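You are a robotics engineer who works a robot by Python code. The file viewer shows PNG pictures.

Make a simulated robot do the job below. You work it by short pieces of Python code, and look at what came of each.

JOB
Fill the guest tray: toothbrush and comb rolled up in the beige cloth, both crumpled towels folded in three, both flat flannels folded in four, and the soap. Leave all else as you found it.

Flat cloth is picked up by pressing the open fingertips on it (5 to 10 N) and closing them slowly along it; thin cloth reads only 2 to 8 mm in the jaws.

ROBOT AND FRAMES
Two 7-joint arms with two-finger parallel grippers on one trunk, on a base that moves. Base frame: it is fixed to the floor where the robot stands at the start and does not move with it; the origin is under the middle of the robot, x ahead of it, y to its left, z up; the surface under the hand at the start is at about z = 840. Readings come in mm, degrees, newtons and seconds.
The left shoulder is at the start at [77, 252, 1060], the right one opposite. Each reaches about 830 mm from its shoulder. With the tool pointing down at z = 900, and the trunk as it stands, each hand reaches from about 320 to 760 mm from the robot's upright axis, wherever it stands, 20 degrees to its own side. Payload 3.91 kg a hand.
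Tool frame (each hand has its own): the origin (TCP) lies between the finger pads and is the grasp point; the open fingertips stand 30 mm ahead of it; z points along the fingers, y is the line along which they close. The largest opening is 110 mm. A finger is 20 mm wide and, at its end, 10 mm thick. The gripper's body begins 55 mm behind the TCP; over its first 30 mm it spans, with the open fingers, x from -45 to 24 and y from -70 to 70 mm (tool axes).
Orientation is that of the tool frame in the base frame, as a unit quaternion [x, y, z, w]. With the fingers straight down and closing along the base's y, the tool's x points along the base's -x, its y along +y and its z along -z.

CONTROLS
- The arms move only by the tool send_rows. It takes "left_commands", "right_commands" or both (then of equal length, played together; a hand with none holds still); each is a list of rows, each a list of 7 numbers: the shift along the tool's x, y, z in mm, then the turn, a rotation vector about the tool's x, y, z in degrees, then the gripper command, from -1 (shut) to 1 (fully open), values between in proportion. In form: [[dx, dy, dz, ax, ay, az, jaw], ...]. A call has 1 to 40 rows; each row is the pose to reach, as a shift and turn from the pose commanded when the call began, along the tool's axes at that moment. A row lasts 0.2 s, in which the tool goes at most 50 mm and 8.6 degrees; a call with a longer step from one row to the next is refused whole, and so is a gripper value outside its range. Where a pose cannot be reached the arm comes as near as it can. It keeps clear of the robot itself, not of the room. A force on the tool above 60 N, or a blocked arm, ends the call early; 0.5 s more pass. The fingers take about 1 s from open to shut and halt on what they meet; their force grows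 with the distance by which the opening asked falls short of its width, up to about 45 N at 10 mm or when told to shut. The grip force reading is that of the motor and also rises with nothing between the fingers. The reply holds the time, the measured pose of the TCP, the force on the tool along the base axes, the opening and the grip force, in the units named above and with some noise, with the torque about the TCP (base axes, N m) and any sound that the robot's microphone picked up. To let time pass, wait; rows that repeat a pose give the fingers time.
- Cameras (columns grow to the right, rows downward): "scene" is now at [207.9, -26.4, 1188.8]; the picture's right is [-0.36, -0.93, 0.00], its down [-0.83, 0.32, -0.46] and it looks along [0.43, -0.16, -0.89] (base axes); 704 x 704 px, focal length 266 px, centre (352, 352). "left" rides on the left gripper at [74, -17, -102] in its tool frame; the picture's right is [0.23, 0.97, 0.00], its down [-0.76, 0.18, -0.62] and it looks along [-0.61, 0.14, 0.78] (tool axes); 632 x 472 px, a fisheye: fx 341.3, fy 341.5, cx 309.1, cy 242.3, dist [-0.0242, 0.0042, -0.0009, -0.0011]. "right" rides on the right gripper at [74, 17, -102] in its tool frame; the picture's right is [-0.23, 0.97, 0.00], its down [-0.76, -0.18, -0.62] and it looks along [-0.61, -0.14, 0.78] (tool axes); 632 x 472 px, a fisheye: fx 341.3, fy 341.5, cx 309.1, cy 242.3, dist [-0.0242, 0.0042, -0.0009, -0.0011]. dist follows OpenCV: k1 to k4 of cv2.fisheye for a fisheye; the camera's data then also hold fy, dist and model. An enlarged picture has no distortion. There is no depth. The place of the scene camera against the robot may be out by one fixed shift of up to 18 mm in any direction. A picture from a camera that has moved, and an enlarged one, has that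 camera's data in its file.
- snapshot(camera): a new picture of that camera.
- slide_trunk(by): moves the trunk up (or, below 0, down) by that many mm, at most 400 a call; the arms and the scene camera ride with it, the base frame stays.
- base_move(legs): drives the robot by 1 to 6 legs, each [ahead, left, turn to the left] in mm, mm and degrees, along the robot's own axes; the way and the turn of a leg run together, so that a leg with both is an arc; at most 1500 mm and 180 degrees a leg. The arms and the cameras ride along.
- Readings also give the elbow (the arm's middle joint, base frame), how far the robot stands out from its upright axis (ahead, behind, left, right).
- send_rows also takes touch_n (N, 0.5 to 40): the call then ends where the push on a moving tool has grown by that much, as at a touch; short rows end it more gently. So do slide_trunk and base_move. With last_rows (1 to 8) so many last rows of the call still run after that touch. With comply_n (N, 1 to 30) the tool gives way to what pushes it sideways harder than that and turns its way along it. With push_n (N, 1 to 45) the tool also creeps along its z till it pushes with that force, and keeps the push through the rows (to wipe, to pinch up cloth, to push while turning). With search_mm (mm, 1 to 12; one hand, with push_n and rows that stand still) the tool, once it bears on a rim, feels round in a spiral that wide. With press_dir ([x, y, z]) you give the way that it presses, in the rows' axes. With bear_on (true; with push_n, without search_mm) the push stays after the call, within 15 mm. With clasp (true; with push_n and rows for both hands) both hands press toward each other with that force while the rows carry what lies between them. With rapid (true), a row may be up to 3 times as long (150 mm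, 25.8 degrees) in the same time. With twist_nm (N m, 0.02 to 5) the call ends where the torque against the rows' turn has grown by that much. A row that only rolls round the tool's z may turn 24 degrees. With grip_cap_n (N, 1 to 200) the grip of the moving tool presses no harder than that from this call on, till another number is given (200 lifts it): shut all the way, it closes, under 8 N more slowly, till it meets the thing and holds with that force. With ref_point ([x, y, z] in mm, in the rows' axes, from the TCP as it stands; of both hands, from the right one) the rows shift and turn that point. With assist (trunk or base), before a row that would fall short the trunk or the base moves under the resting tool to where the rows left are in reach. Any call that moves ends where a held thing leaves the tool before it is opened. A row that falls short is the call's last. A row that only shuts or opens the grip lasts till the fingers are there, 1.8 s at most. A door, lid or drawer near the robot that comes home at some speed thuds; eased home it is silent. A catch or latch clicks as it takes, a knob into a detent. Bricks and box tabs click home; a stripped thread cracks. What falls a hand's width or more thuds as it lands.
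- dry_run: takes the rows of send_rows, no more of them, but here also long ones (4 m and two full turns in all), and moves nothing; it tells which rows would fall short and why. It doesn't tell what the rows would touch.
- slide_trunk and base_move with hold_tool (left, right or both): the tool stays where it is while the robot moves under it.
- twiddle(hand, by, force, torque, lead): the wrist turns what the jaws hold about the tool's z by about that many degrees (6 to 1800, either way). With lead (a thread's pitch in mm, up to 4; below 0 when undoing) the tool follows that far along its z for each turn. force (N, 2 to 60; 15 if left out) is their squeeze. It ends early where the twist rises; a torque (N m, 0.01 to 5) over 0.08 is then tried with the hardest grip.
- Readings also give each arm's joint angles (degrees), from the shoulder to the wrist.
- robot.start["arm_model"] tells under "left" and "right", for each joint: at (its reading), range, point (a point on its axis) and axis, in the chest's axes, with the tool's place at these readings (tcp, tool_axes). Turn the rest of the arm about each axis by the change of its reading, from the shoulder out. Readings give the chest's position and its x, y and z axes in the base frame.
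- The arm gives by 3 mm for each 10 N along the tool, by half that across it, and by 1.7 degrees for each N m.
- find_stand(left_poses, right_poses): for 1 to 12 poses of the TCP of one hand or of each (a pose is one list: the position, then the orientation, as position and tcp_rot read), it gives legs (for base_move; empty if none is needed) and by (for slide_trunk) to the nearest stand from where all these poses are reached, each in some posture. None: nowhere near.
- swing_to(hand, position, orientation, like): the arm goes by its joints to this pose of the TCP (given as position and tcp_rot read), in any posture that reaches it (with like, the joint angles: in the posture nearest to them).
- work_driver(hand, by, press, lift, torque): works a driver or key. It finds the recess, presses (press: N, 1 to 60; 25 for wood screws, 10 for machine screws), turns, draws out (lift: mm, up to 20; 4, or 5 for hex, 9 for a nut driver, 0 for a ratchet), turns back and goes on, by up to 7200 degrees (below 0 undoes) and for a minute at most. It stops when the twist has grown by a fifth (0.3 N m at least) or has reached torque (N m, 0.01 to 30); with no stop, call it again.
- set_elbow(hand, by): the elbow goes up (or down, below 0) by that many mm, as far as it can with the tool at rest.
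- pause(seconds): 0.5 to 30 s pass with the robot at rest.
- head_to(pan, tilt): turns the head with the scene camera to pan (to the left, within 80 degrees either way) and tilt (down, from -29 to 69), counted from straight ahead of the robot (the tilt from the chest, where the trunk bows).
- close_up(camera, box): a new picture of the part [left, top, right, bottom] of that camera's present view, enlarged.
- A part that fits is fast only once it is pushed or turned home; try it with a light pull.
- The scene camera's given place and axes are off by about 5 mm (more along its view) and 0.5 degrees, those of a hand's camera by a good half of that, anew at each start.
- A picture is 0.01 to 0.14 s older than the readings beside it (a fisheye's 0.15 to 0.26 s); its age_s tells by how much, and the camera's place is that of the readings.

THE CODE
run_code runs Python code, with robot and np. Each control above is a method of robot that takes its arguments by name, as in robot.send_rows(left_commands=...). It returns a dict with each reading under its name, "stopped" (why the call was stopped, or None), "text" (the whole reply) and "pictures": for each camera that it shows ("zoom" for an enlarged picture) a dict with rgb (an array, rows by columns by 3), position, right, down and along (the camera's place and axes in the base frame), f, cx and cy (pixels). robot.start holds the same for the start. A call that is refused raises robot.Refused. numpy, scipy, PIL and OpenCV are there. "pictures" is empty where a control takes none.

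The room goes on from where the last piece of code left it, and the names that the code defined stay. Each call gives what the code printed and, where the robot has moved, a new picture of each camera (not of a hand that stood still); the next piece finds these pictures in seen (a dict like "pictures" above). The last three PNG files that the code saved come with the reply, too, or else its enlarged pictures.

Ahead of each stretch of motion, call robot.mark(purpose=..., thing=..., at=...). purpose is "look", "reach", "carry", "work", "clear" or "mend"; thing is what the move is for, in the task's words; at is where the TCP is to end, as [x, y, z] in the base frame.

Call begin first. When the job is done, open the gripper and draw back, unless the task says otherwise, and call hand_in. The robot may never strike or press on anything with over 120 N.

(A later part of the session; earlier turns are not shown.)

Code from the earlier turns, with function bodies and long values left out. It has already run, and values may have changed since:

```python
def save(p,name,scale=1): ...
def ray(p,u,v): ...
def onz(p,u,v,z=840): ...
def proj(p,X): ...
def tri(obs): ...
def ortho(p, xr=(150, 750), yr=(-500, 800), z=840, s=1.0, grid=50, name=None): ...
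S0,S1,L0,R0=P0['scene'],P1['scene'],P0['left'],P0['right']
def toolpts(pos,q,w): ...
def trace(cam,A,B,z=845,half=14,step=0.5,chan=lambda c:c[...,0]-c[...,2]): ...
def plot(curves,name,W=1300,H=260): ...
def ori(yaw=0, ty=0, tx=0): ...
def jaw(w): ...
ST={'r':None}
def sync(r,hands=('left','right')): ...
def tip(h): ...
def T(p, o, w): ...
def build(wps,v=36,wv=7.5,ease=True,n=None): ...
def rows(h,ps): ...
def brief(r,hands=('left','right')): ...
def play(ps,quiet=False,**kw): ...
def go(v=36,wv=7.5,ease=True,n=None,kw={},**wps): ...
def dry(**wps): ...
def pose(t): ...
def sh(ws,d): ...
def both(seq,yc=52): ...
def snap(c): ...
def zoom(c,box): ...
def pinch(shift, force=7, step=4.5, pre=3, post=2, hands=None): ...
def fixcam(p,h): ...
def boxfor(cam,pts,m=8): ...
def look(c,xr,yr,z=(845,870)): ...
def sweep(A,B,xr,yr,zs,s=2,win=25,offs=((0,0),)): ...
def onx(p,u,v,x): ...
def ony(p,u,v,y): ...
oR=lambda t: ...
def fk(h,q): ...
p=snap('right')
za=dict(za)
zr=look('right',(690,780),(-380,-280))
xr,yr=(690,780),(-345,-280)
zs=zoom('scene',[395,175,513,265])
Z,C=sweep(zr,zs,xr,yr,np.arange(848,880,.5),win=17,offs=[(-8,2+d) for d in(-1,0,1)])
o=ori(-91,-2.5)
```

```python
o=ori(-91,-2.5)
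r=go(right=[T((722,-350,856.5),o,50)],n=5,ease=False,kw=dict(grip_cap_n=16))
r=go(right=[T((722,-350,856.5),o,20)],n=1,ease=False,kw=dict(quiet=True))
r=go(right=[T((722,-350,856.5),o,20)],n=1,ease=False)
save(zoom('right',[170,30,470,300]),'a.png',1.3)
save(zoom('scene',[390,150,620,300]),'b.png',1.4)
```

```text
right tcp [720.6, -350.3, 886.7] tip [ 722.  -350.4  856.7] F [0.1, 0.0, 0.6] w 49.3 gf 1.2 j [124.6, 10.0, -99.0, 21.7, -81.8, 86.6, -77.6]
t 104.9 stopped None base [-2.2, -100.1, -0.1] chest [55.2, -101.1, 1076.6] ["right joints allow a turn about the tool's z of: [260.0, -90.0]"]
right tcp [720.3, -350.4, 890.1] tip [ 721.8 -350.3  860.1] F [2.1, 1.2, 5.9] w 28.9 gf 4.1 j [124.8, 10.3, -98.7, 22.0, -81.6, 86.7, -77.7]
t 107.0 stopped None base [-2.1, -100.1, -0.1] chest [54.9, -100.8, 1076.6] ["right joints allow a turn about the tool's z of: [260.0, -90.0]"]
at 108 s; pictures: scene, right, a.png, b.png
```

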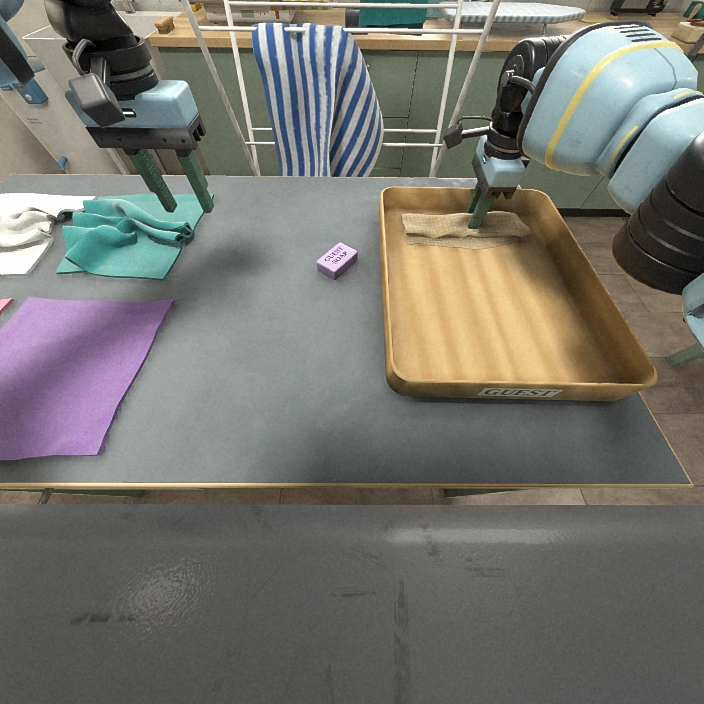

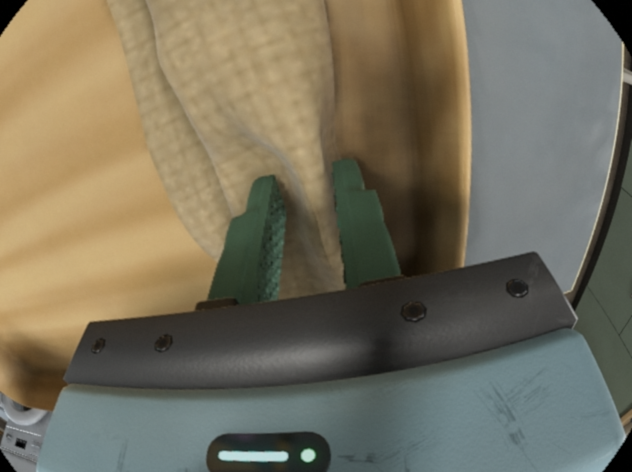

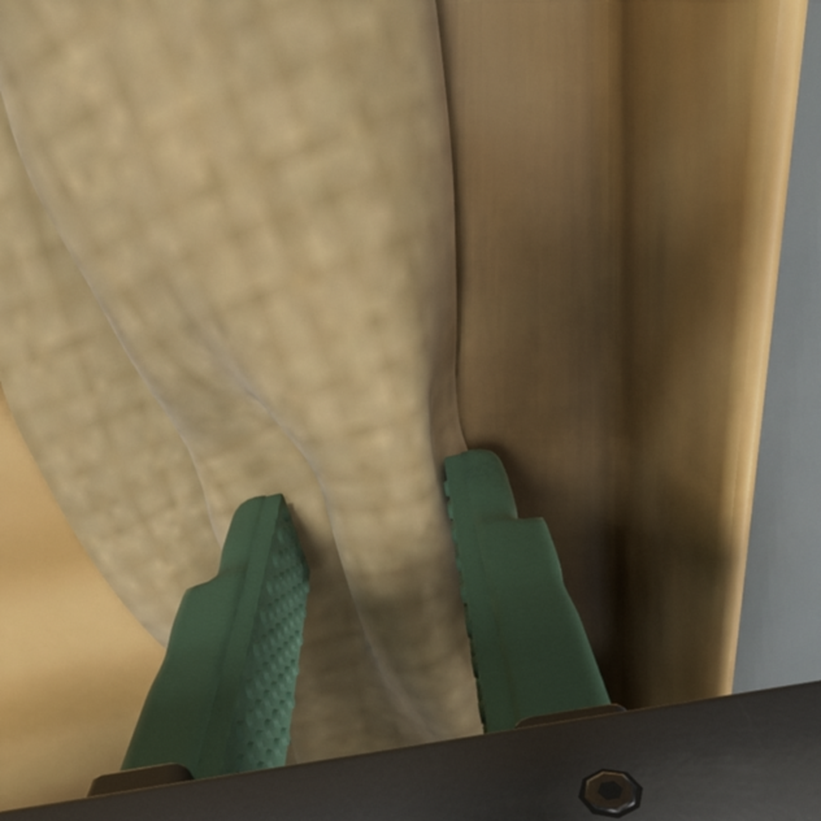

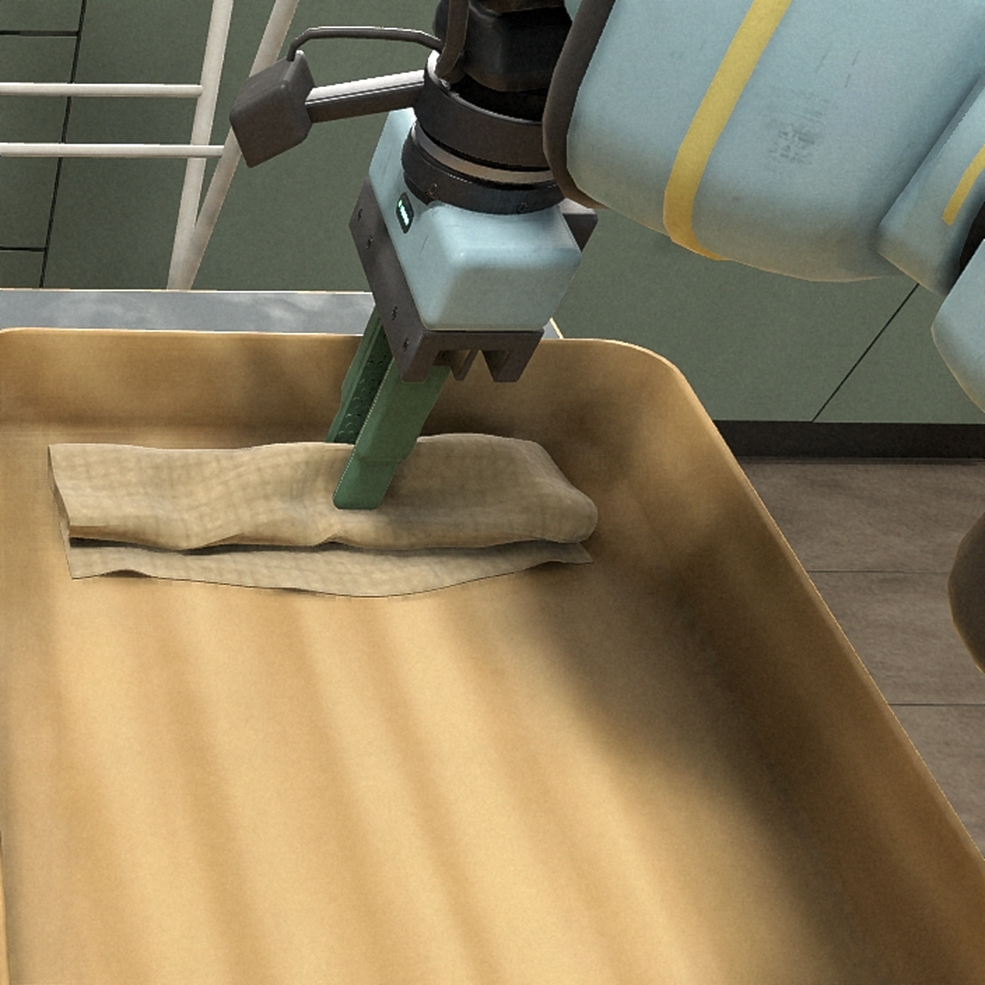

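```python
robot.mark(purpose='mend',thing='rolled beige cloth',at=[708,-350,883])
r=go(right=[T((722,-350,864),ori(-91,-2.5),32),T((716,-350,874),ori(-91,-1),56),T((708,-350,876),ori(-91,0),80)],v=[8,12,12])
zr=look('right',(650,770),(-400,-260)); zs=look('scene',(650,780),(-470,-180))
save(np.vstack([ortho(zr,(630,790),(-490,-160),z=860,s=3,grid=10),ortho(zs,(630,790),(-490,-160),z=856,s=3,grid=20)]),'a.png')
```

```text
right tcp [708.2, -351.0, 906.2] tip [ 708.4 -351.   876.2] F [-0.1, 0.0, 0.4] w 80.0 gf 0.1 j [126.7, 12.8, -98.7, 27.6, -81.3, 90.2, -74.7]
t 108.9 stopped None base [-2.2, -100.1, -0.1] chest [55.2, -101.2, 1076.6] ["right joints allow a turn about the tool's z of: [240.0, -90.0]"]
at 109 s; pictures: scene, right, a.png
```

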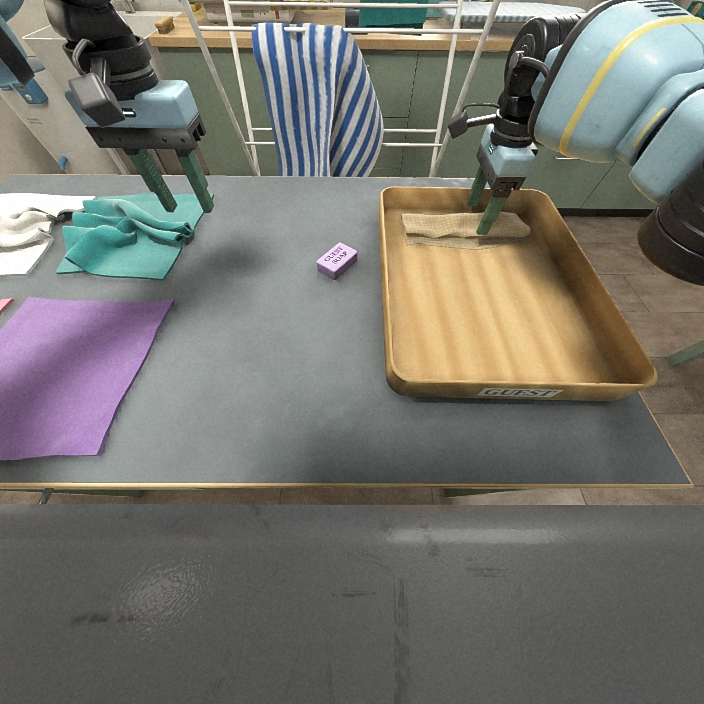

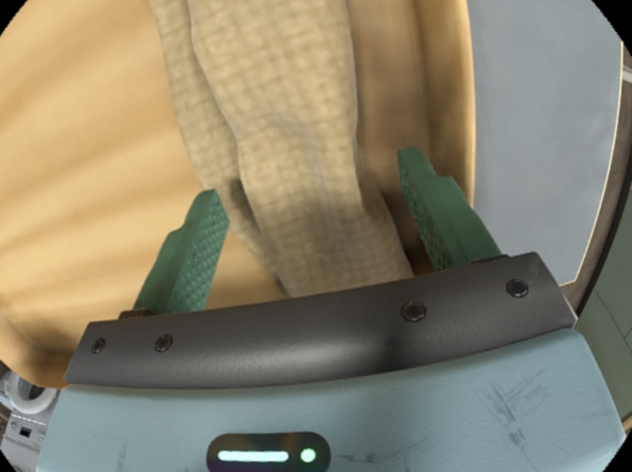

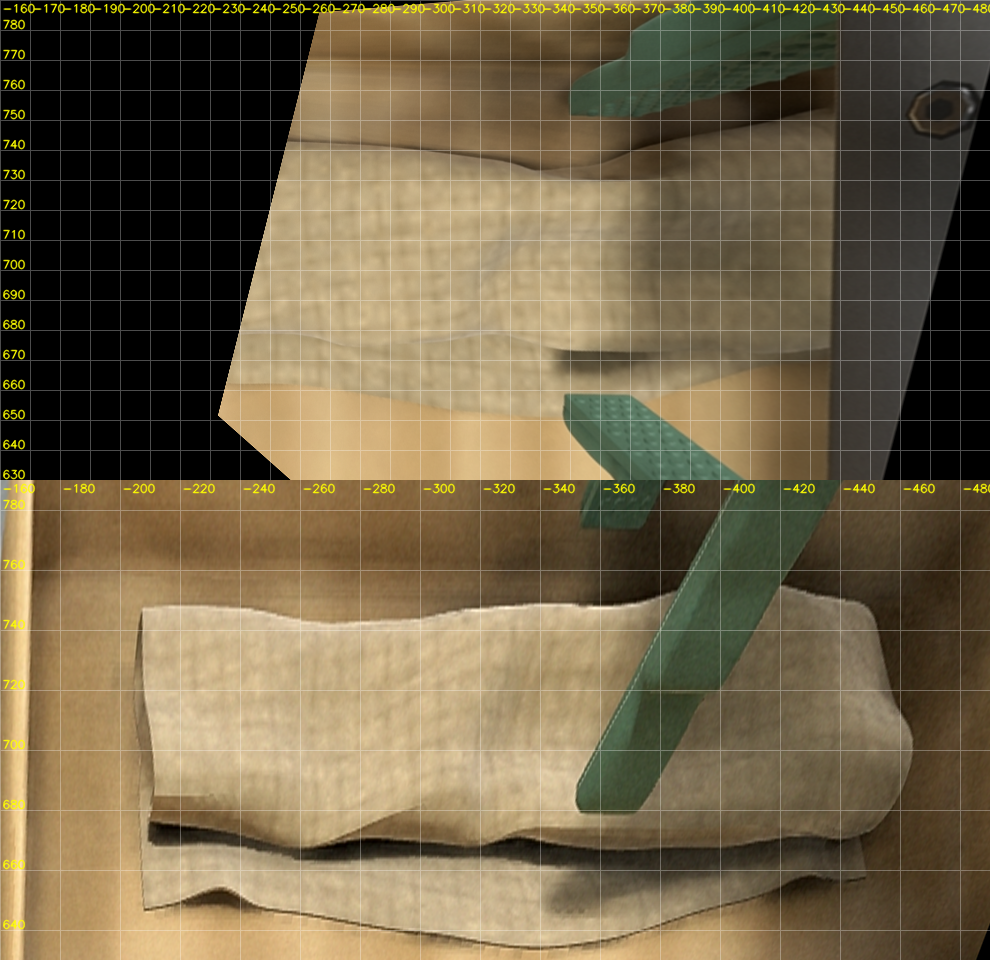

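```python
o=ori(-90.5,0)
go(right=[T((703,-350,862),o,72)],v=10,kw=dict(quiet=True))
r=go(right=[T((703,-350,848),o,72)],v=2.5,ease=False,kw=dict(touch_n=2.5))
p=tip('right')
r=go(right=[T(p+[1,0,-0.3],o,52)],n=4,ease=False)
r=go(right=[T(p+[1,0,-0.3],o,25)],n=1,ease=False)
save(zoom('right',[170,30,470,300]),'a.png',1.3)
save(zoom('scene',[390,150,620,300]),'b.png',1.4)
```

```text
right tcp [702.8, -349.9, 879.8] tip [ 703.  -350.   849.8] F [-0.3, 0.0, 1.0] w 71.0 gf 0.5 j [124.9, 15.7, -98.9, 33.9, -81.9, 87.5, -71.8]
t 111.9 stopped stopped in row 6 (right hand): the force on the tool changed by as much as was asked; the commanded pose now lies on the row's line, as far along as the tool got base [-2.2, -100.1, -0.1] chest [55.1, -101.0, 1076.6] ["right joints allow a turn about the tool's z of: [240.0, -100.0]", "stopped in row 6 (right hand): the force on the tool changed by as much as was asked; the commanded pose now lies on the row's line, as far along as the tool got"]
right tcp [704.3, -350.3, 879.7] tip [ 704.2 -350.3  849.7] F [-0.5, 0.7, 0.2] w 52.5 gf 0.4 j [124.6, 14.3, -98.8, 30.8, -81.7, 88.2, -73.4]
t 113.2 stopped None base [-2.2, -100.1, -0.1] chest [55.2, -100.9, 1076.6] ["right joints allow a turn about the tool's z of: [240.0, -100.0]"]
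right tcp [703.8, -350.7, 879.8] tip [ 703.7 -350.7  849.8] F [0.0, 0.3, 0.5] w 25.2 gf 0.0 j [124.6, 14.5, -98.8, 31.2, -81.7, 88.2, -73.2]
t 118.3 stopped None base [-2.2, -100.1, -0.1] chest [55.2, -101.0, 1076.6] ["right joints allow a turn about the tool's z of: [240.0, -100.0]"]
at 118 s; pictures: scene, right, a.png, b.png
```

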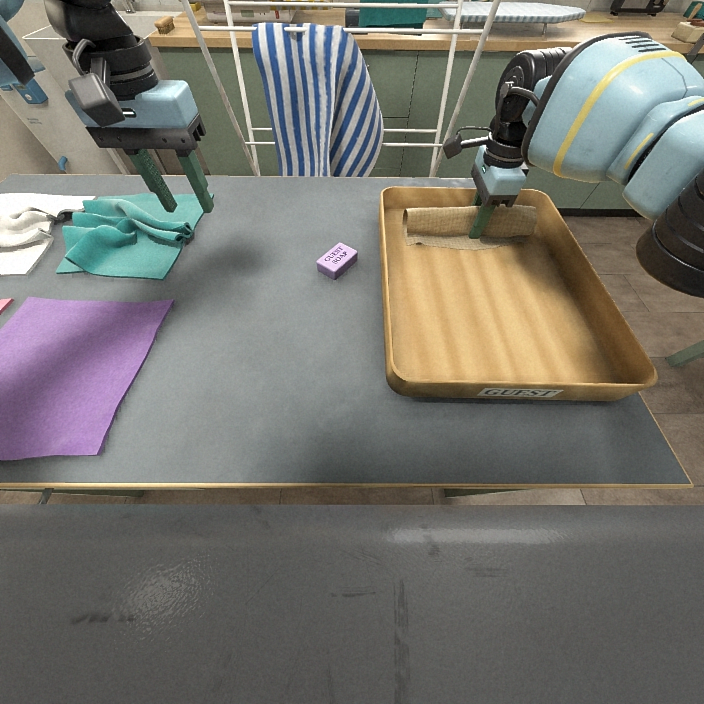

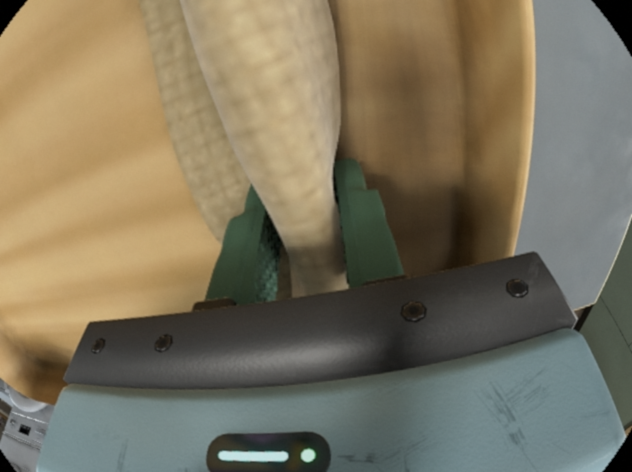

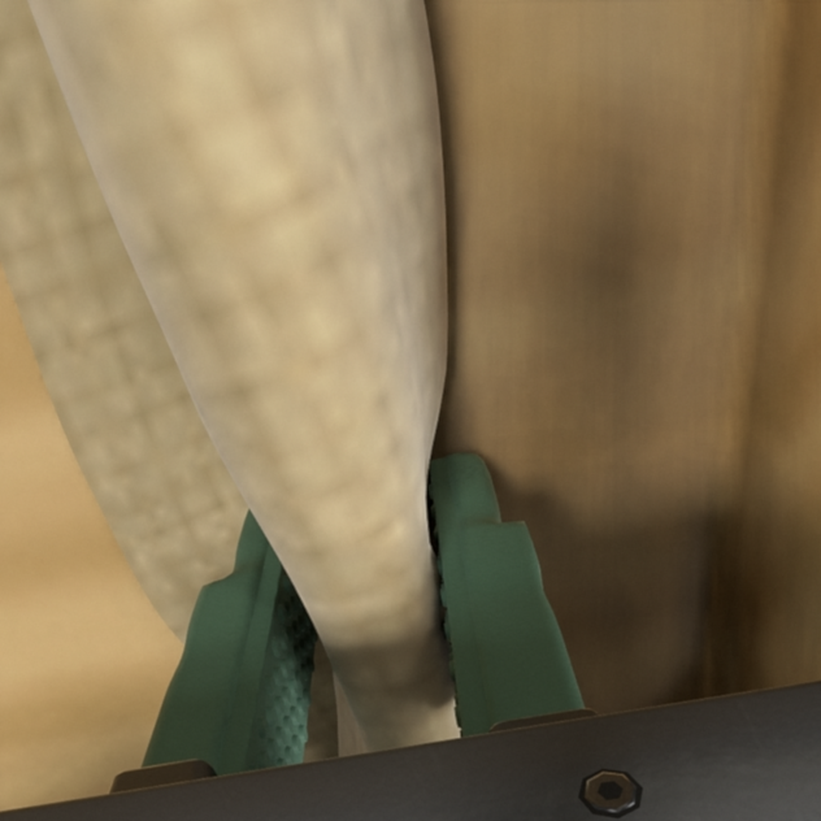

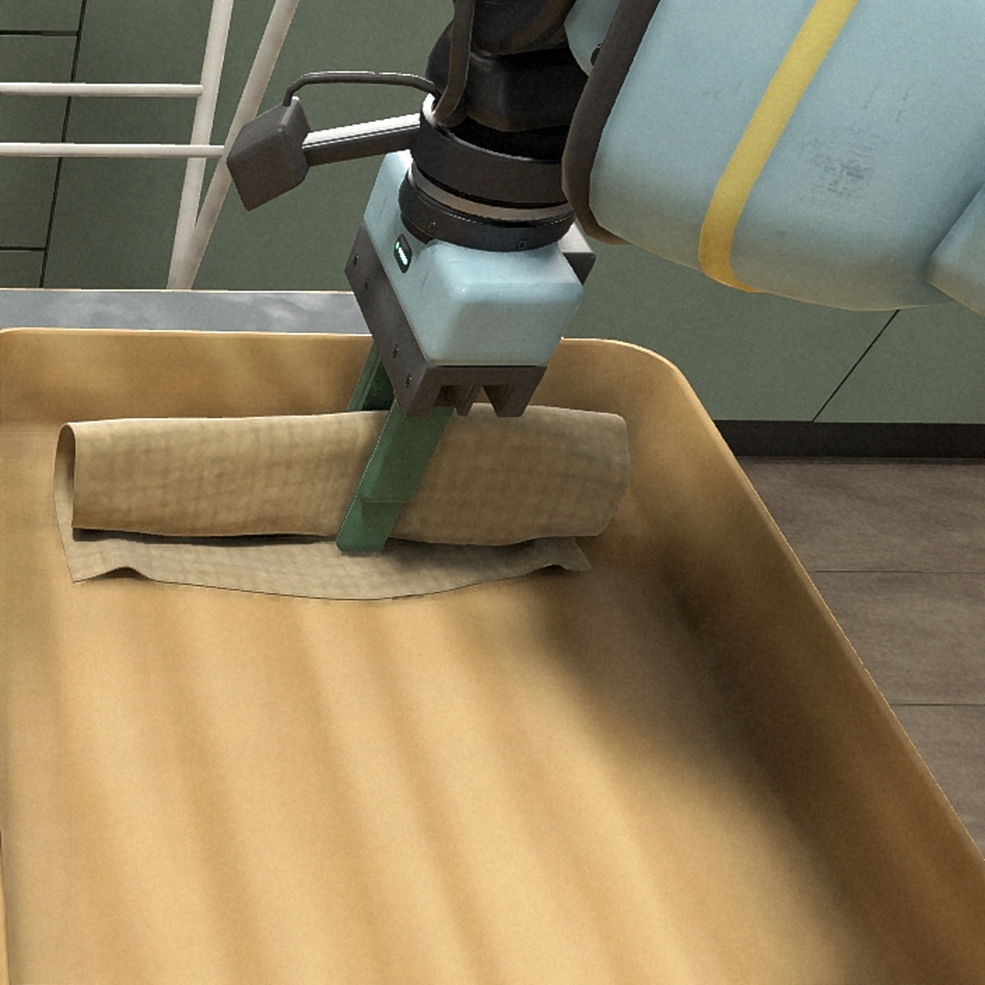

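```python
o=ori(-90.5,0); p=tip('right')
r=go(right=[T(p,o,0)],n=1,ease=False,kw=dict(grip_cap_n=12))
assert r['right_width']>8
robot.mark(purpose='work',thing='rolled beige cloth',at=[735,-351,890])
r=go(right=[T((712,-350.5,858),ori(-90.7,-8),0),T((752,-351,866),ori(-91,-40),0)],v=[8,10],wv=4.5)
save(zoom('right',[170,30,470,300]),'a.png',1.3)
save(zoom('scene',[390,150,620,300]),'b.png',1.4)
```

```text
right tcp [703.6, -350.6, 879.9] tip [ 703.5 -350.6  849.9] F [-0.1, 0.4, 0.6] w 16.2 gf 7.1 j [124.7, 14.6, -98.8, 31.3, -81.7, 88.2, -73.1]
t 119.3 stopped None base [-2.2, -100.1, -0.1] chest [55.1, -101.0, 1076.6] ["right joints allow a turn about the tool's z of: [240.0, -100.0]"]
right tcp [732.8, -351.7, 889.2] tip [ 752.  -351.5  866.2] F [-0.5, 1.1, -0.3] w 15.9 gf 11.9 j [126.6, 35.7, -103.2, 76.5, -114.9, 52.1, -36.1]
t 121.9 stopped None base [-2.2, -100.1, -0.1] chest [55.2, -101.1, 1076.6] ["right joints allow a turn about the tool's z of: [240.0, -140.0]"]
at 122 s; pictures: scene, right, a.png, b.png
```

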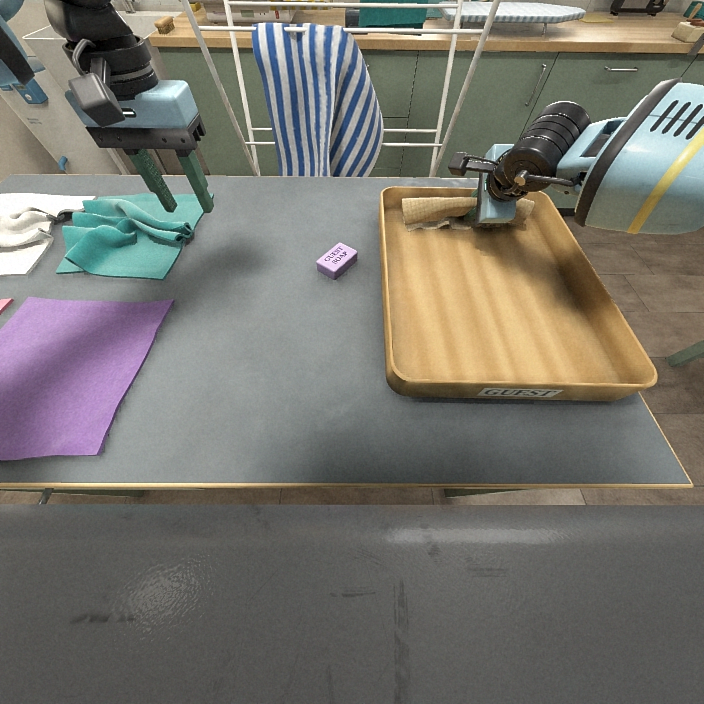

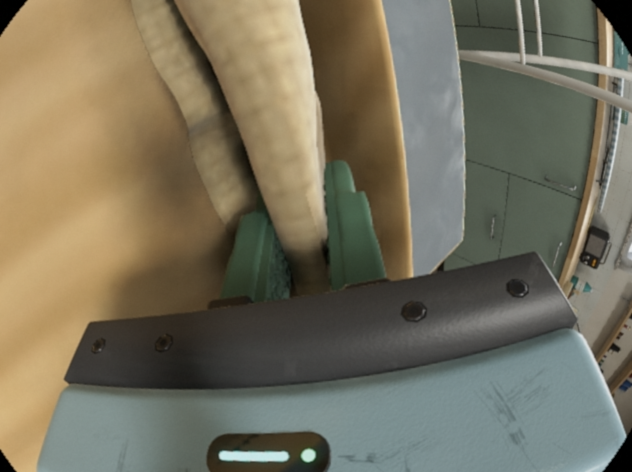

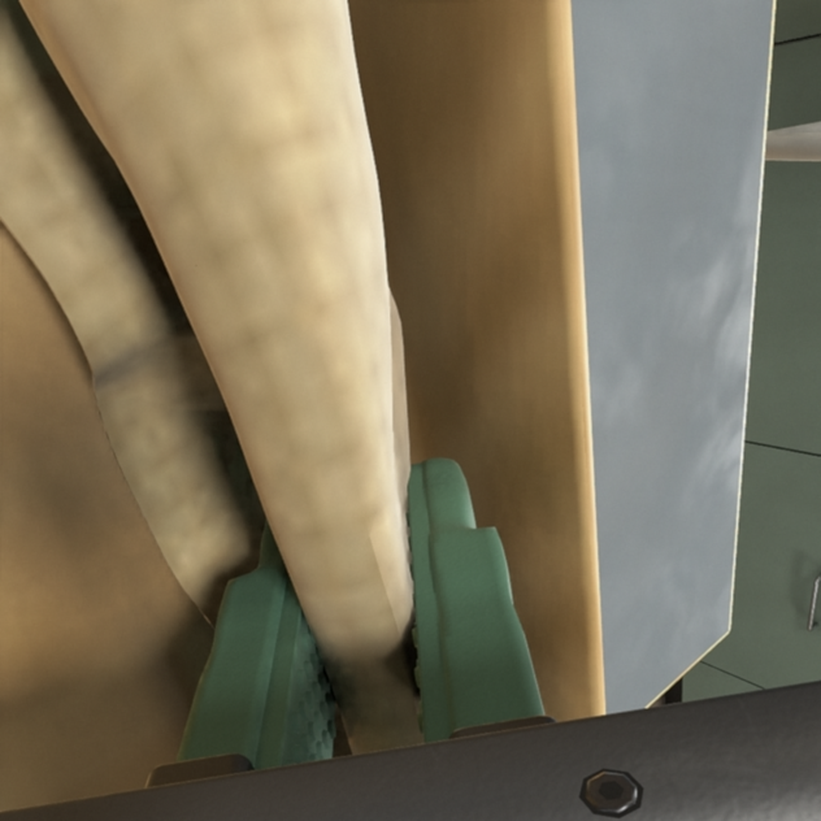

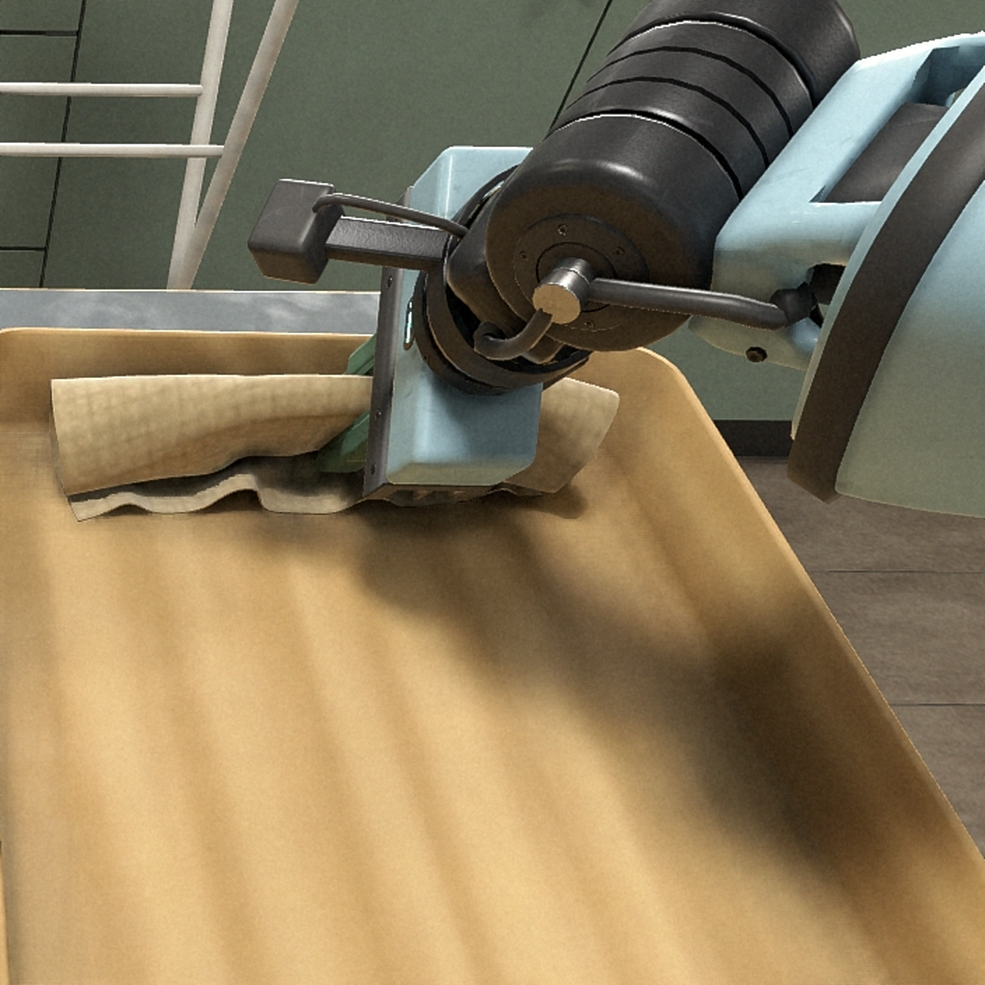

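```python
o=ori(-91,-40)
robot.mark(purpose='clear',thing='rolled beige cloth',at=[620,-340,960])
go(right=[T((750,-351.5,870),o,33)],n=3,ease=False,kw=dict(grip_cap_n=200,quiet=True))
r=go(right=[T((725,-351.5,873),o,36),T((690,-351,880),o,38),T((655,-345,905),o,40),T((625,-330,950),ori(-85,-25),40)],v=[9,12,20,28])
zr=look('right',(660,790),(-440,-240)); zs=look('scene',(650,780),(-470,-180))
save(np.vstack([ortho(zr,(640,800),(-490,-160),z=858,s=3,grid=10),ortho(zs,(640,800),(-490,-160),z=856,s=3,grid=20)]),'a.png')
save(zoom('scene',[390,170,550,270]),'b.png',1.4)
```

```text
right tcp [612.4, -330.5, 977.9] tip [ 625.  -330.6  950.7] F [-0.3, 0.4, 0.5] w 38.7 gf 0.0 j [139.0, 42.9, -100.0, 97.1, -97.7, 75.8, -39.4]
t 125.9 stopped None base [-2.2, -100.1, -0.1] chest [54.6, -101.0, 1080.0] ["right joints allow a turn about the tool's z of: [210.0, -130.0]"]
at 126 s; pictures: scene, right, a.png, b.png
```

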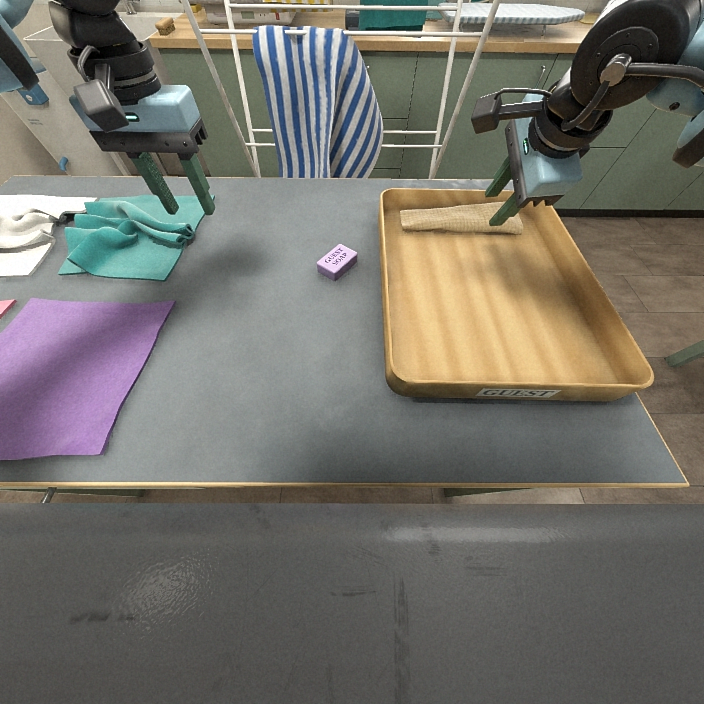

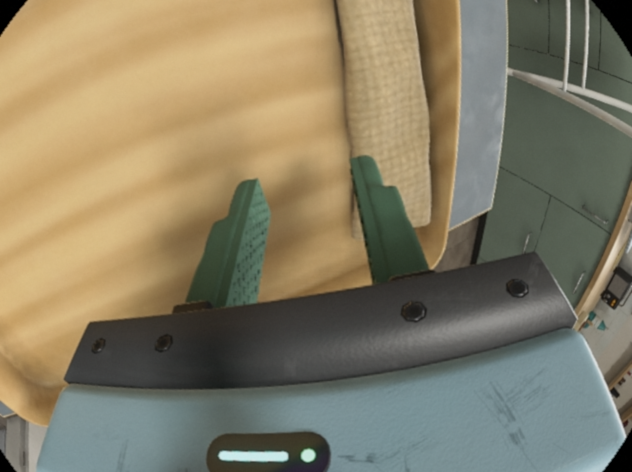

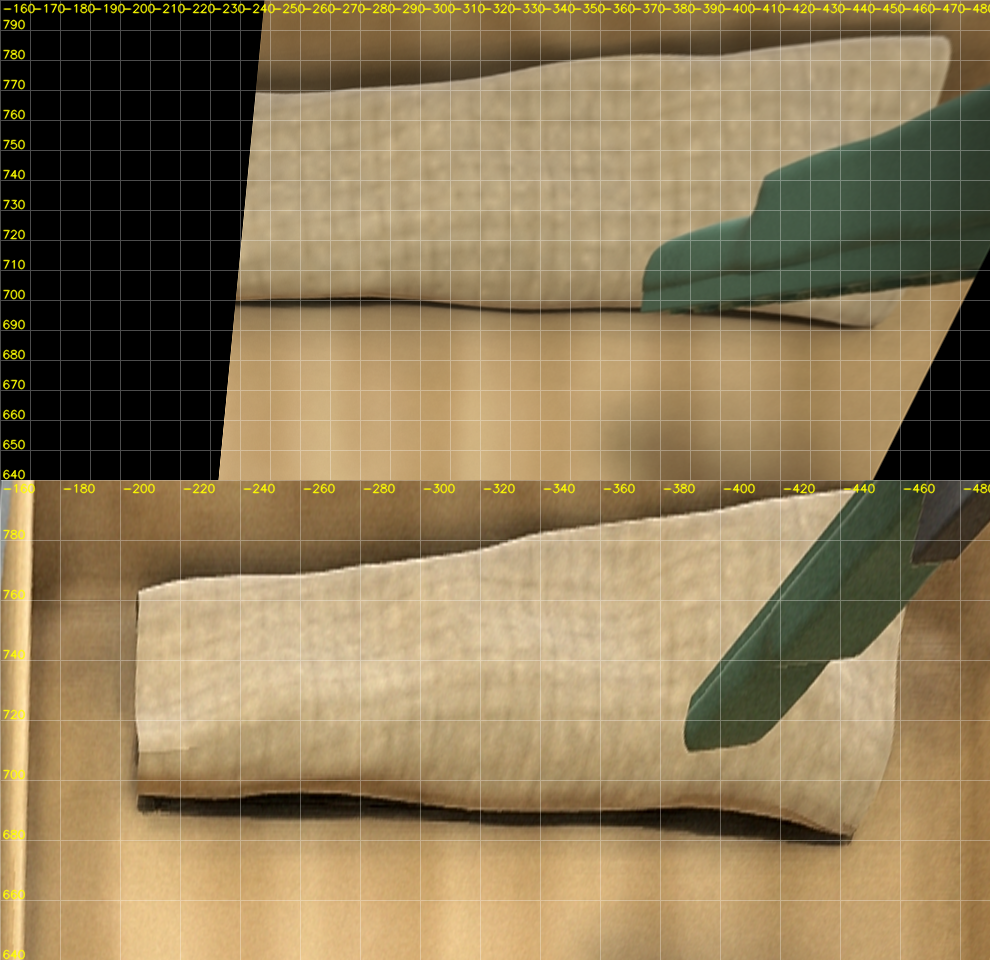

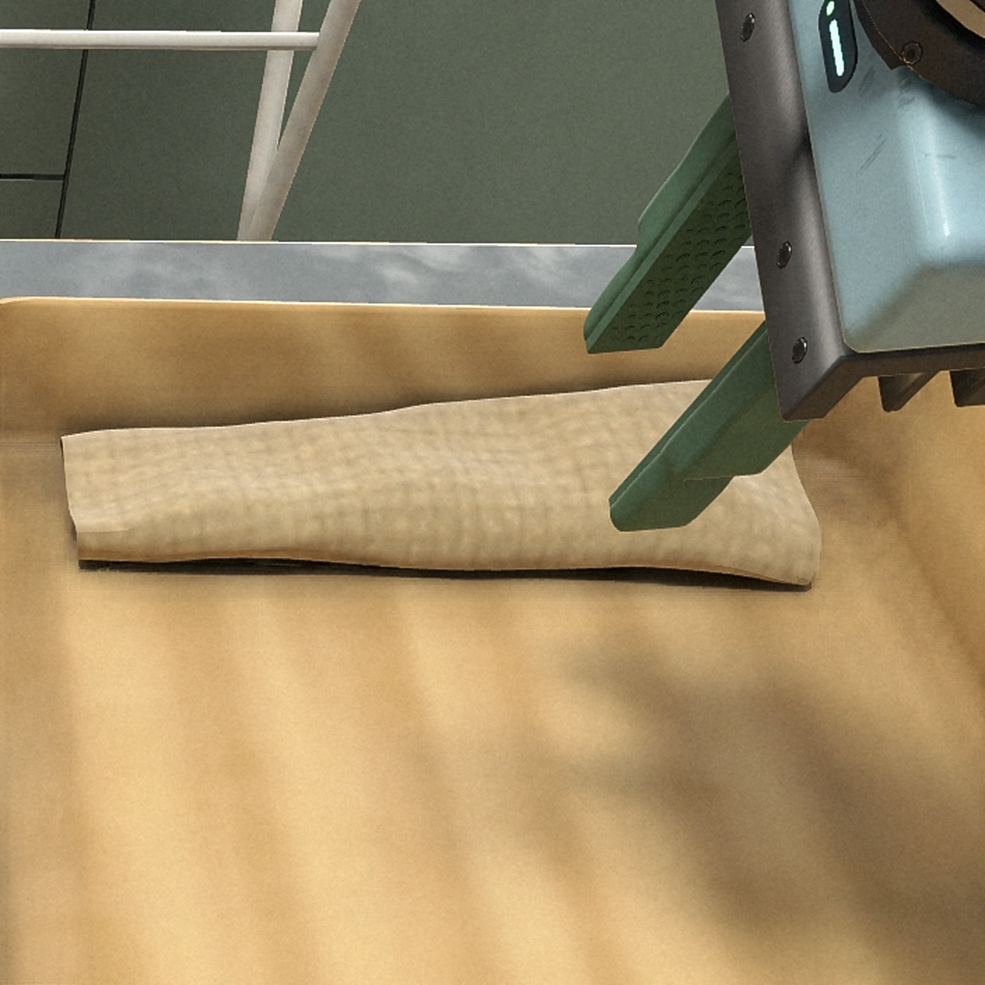

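```python
robot.mark(purpose='look',thing='rolled beige cloth',at=[690,-125,955])
r=go(right=[T((660,-220,945),ori(-95,-12),75),T((700,-125,920),ori(-100,-8),90)],v=32)
p=snap('right'); u=proj(p,(735,-203,860)); print(u)
zz=zoom('right',[u[0]-65,u[1]-65,u[0]+65,u[1]+65]); save(zz['rgb'][::-1,::-1].copy(),'a.png',1.6)
```

```text
right tcp [694.5, -128.4, 950.7] tip [ 698.7 -128.4  921. ] F [0.0, 0.6, 0.3] w 88.8 gf 0.0 j [130.3, -11.8, -97.6, 18.5, -82.6, 87.9, -50.3]
t 128.3 stopped None base [-2.2, -100.2, -0.1] chest [55.4, -101.2, 1076.0] ["right hand out of reach, approached as far as the arm can: row 9 (row 9: the arm would meet the robot's body; short by 3.0 mm and 0.0 degrees)", "right joints allow a turn about the tool's z of: [220.0, -120.0]"]
[386.94282321 215.62263075]
at 128 s; pictures: scene, right, a.png
```

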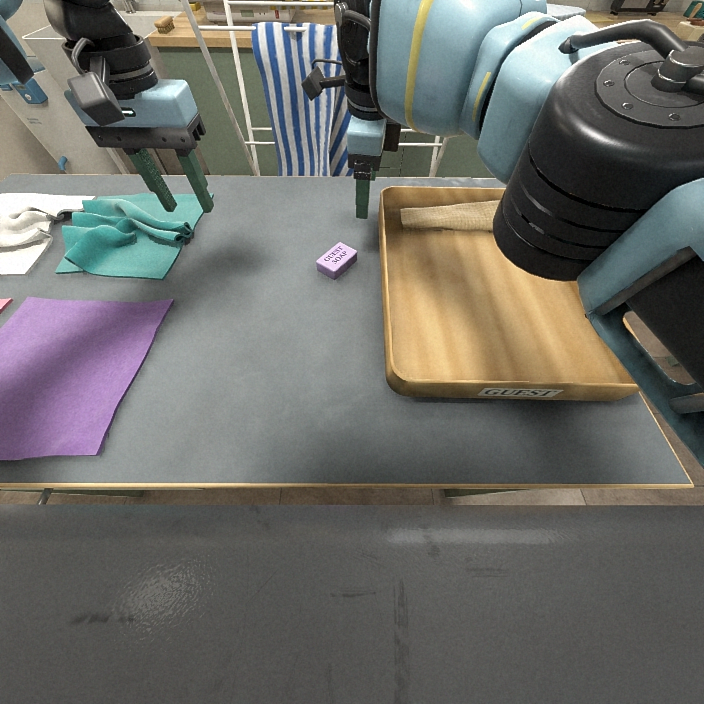

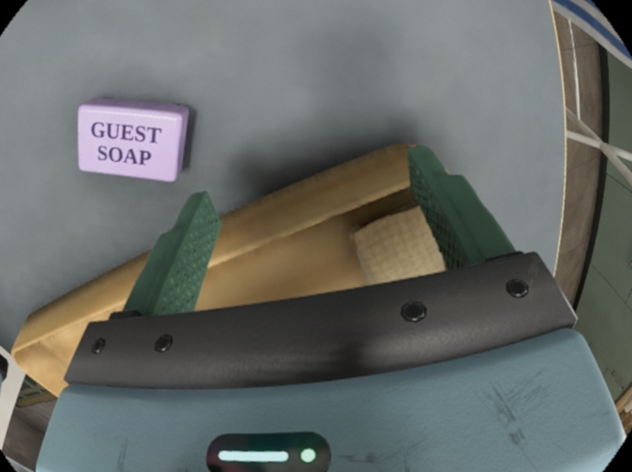

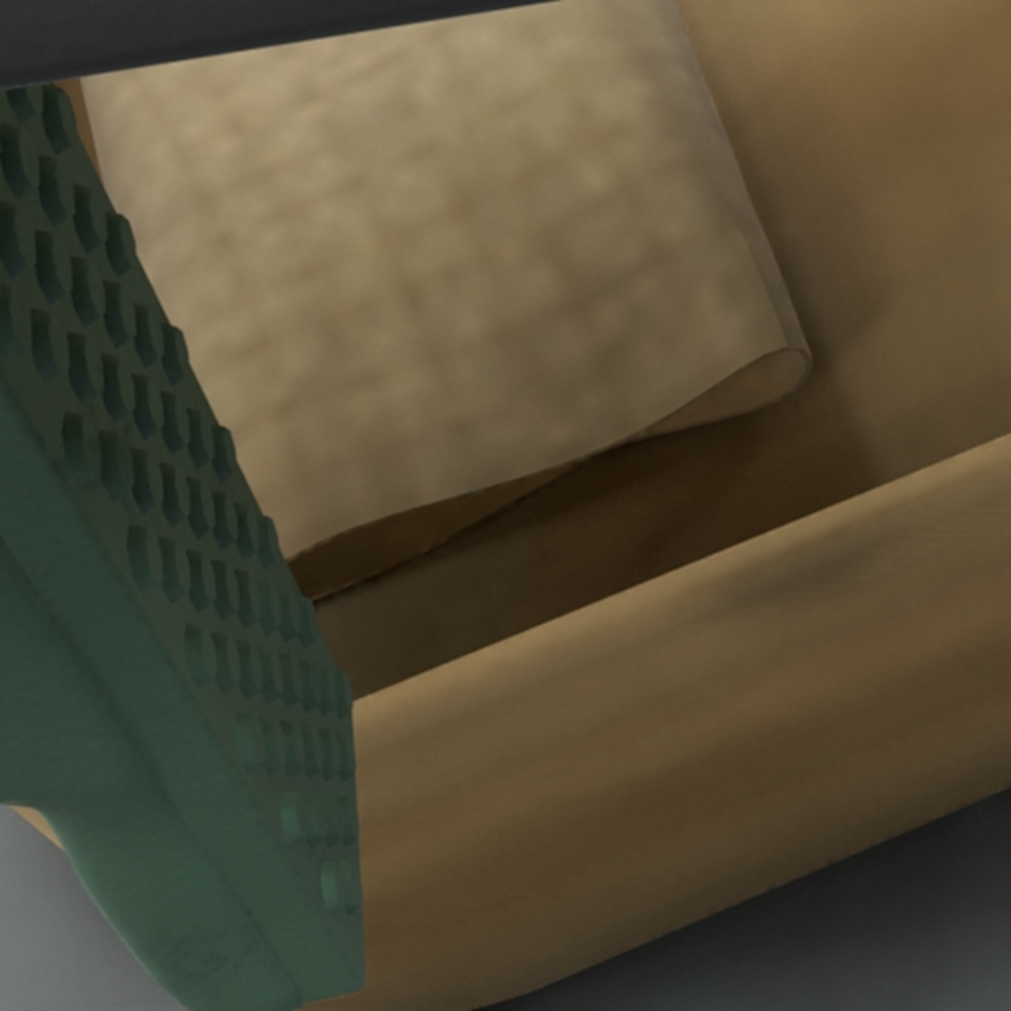

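```python
sync(ST['r'])
def base(): return np.array(ST['r']['chest position'][:2])-np.array([57.5,0])
def emul(L,Rr,b):
    d=base()-np.array(b); return dry(left=sh(L,d),right=sh(Rr,d))
oL=lambda ty=0,tx=0:ori(-90,ty,-tx)
oRr=lambda ty=0,tx=0:ori(-90,ty,tx)
seq=[(605,88,935,0,18),(605,88,850,0,18),(600,100,1000,-20,10),(590,110,1150,-50,0),(570,110,1330,-70,0)]
L=[T((x,340+dy,z),oL(ty,tx),40) for x,dy,z,ty,tx in seq]; Rr=[T((x-12,340-dy,z),oRr(ty,tx),40) for x,dy,z,ty,tx in seq]
emul(L,Rr,(-55,340))
seq2=seq+[(505,110,1290,-70,0),(365,110,1140,-40,0),(505,110,1010,-20,0),(385,110,865,0,0)]
for bx in (-55,-90):
    L=[T((x-(0 if i>4 else -55-bx),340+dy,z),oL(ty,tx),40) for i,(x,dy,z,ty,tx) in enumerate(seq2)]; Rr=[T((x-(0 if i>4 else -55-bx),340-dy,z),oRr(ty,tx),40) for i,(x,dy,z,ty,tx) in enumerate(seq2)]
    emul(L,Rr,(bx,340))
```

```text
every row is in reach
left hand would fall short: row 6, 7, 8, 9 (row 6: the arm would meet the robot's body; short by 26.0 mm and 0.0 degrees; another posture of the arm reaches the last pose; with assist the robot looks for a place from which the rows are in reach)
right hand would fall short: row 6, 7, 8, 9 (row 6: the arm would meet the robot's body; short by 24.0 mm and 0.0 degrees; another posture of the arm reaches the last pose; with assist the robot looks for a place from which the rows are in reach)
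left hand would fall short: row 7, 8 (row 7: the arm would meet the robot's body; short by 182.0 mm and 31.0 degrees; another posture of the arm reaches the last pose; with assist the robot looks for a place from which the rows are in reach)
right hand would fall short: row 7, 8 (row 7: the arm would meet the robot's body; short by 175.0 mm and 28.0 degrees; another posture of the arm reaches the last pose; with assist the robot looks for a place from which the rows are in reach)
at 128 s; pictures: scene
```

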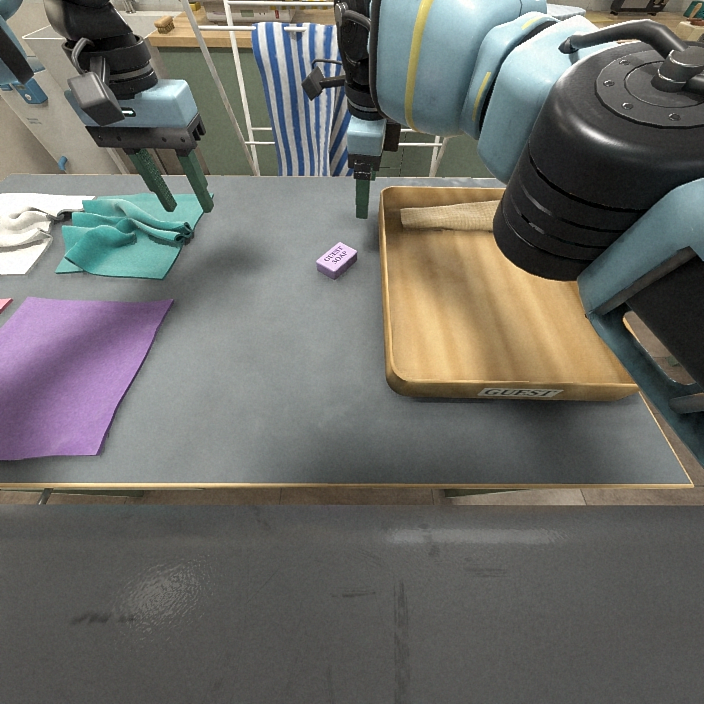

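```python
for bx in (-150,-190,-220):
  for t7,t8 in ((-40,-25),):
    seq2=seq+[(505,110,1290,-60,0),(365,110,1140,t7,0),(505,110,1010,t8,0),(385,110,865,0,0)]
    L=[T((x-(0 if i>4 else -55-bx),340+dy,z),oL(ty,tx),40) for i,(x,dy,z,ty,tx) in enumerate(seq2)]; Rr=[T((x-(0 if i>4 else -55-bx),340-dy,z),oRr(ty,tx),40) for i,(x,dy,z,ty,tx) in enumerate(seq2)]
    print(bx); emul(L,Rr,(bx,340))
```

```text
-150
left hand would fall short: row 7 (row 7: the arm would meet the robot's body; short by 47.0 mm and 5.0 degrees; another posture of the arm reaches the last pose; with assist the robot looks for a place from which the rows are in reach)
right hand would fall short: row 7 (row 7: the arm would meet the robot's body; short by 43.0 mm and 4.0 degrees; another posture of the arm reaches the last pose; with assist the robot looks for a place from which the rows are in reach)
-190
every row is in reach
-220
every row is in reach
at 128 s; pictures: scene
```

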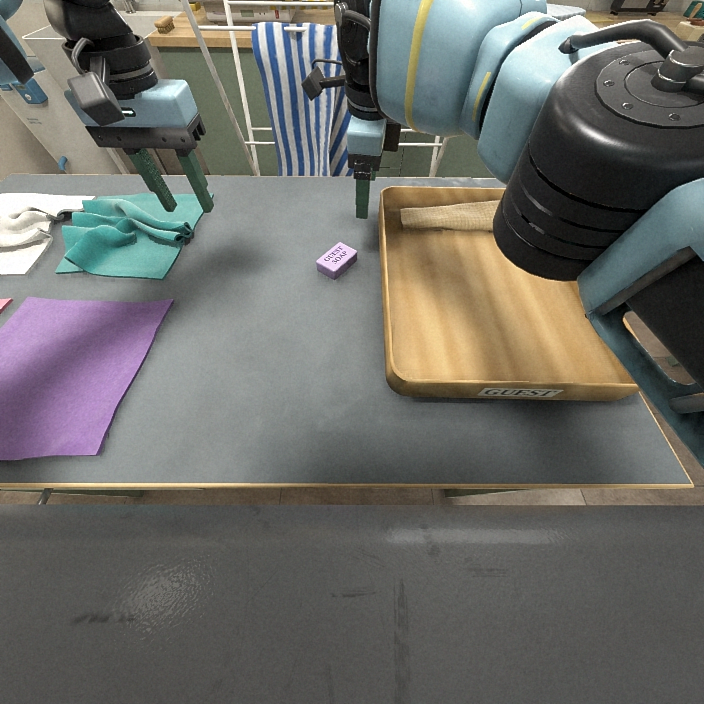

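```python
print('side stand', onz(S0,600,250,100).round(0),onz(S0,660,300,150).round(0),onz(S0,690,128,840).round(0))
robot.mark(purpose='reach',thing='teal towel',at=[603,425,880])
b=base(); print(b)
d=b-np.array([-52,340])
r=go(left=[T((600+d[0],425+d[1],935),oL(0,18),44)],right=[T((588+d[0],258+d[1],935),oRr(0,18),44)])
r=robot.base_move(legs=[[float(-d[0]),float(-d[1]),0]]); sync(r); brief(r)
zl=look('left',(560,680),(380,470)); zr=look('right',(550,660),(215,300))
save(np.hstack([ortho(zl,(540,700),(350,490),z=848,s=4,grid=10),ortho(zr,(540,700),(190,330),z=848,s=4,grid=10)]),'a.png')
```

```text
side stand [  838. -1797.   100.] [  435. -1729.   150.] [  675. -1153.   840.]
[  -2.1 -101.2]
left tcp [649.6, -6.5, 963.3] tip [649.4 -15.8 934.8] F [0.0, 0.3, -0.2] w 43.6 gf 0.0 j [126.4, 17.4, -83.8, 56.5, 103.6, -87.4, -50.1]
right tcp [638.0, -192.4, 963.4] tip [ 638.1 -183.   934.9] F [-0.6, 0.5, 0.8] w 45.5 gf 0.0 j [129.0, 19.6, -89.2, 61.9, -72.2, 83.5, -47.3]
t 131.6 stopped None base [-2.1, -100.1, -0.1] chest [54.9, -100.9, 1079.7] ["left joints allow a turn about the tool's z of: [120.0, -230.0]", "right joints allow a turn about the tool's z of: [240.0, -120.0]"]
left tcp [599.0, 449.0, 963.1] tip [598.8 439.7 934.6] F [-0.6, 0.2, -0.1] w 43.6 gf 0.0 j [126.4, 17.4, -83.8, 56.6, 103.6, -87.3, -50.0]
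right tcp [586.8, 263.1, 963.7] tip [586.9 272.5 935.2] F [-0.6, 0.4, 0.1] w 45.5 gf 0.1 j [129.0, 19.6, -89.2, 61.9, -72.2, 83.5, -47.3]
t 136.2 stopped None base [-53.3, 354.0, -0.5] chest [4.0, 355.6, 1079.6] []
at 136 s; pictures: scene, right, left, a.png
```

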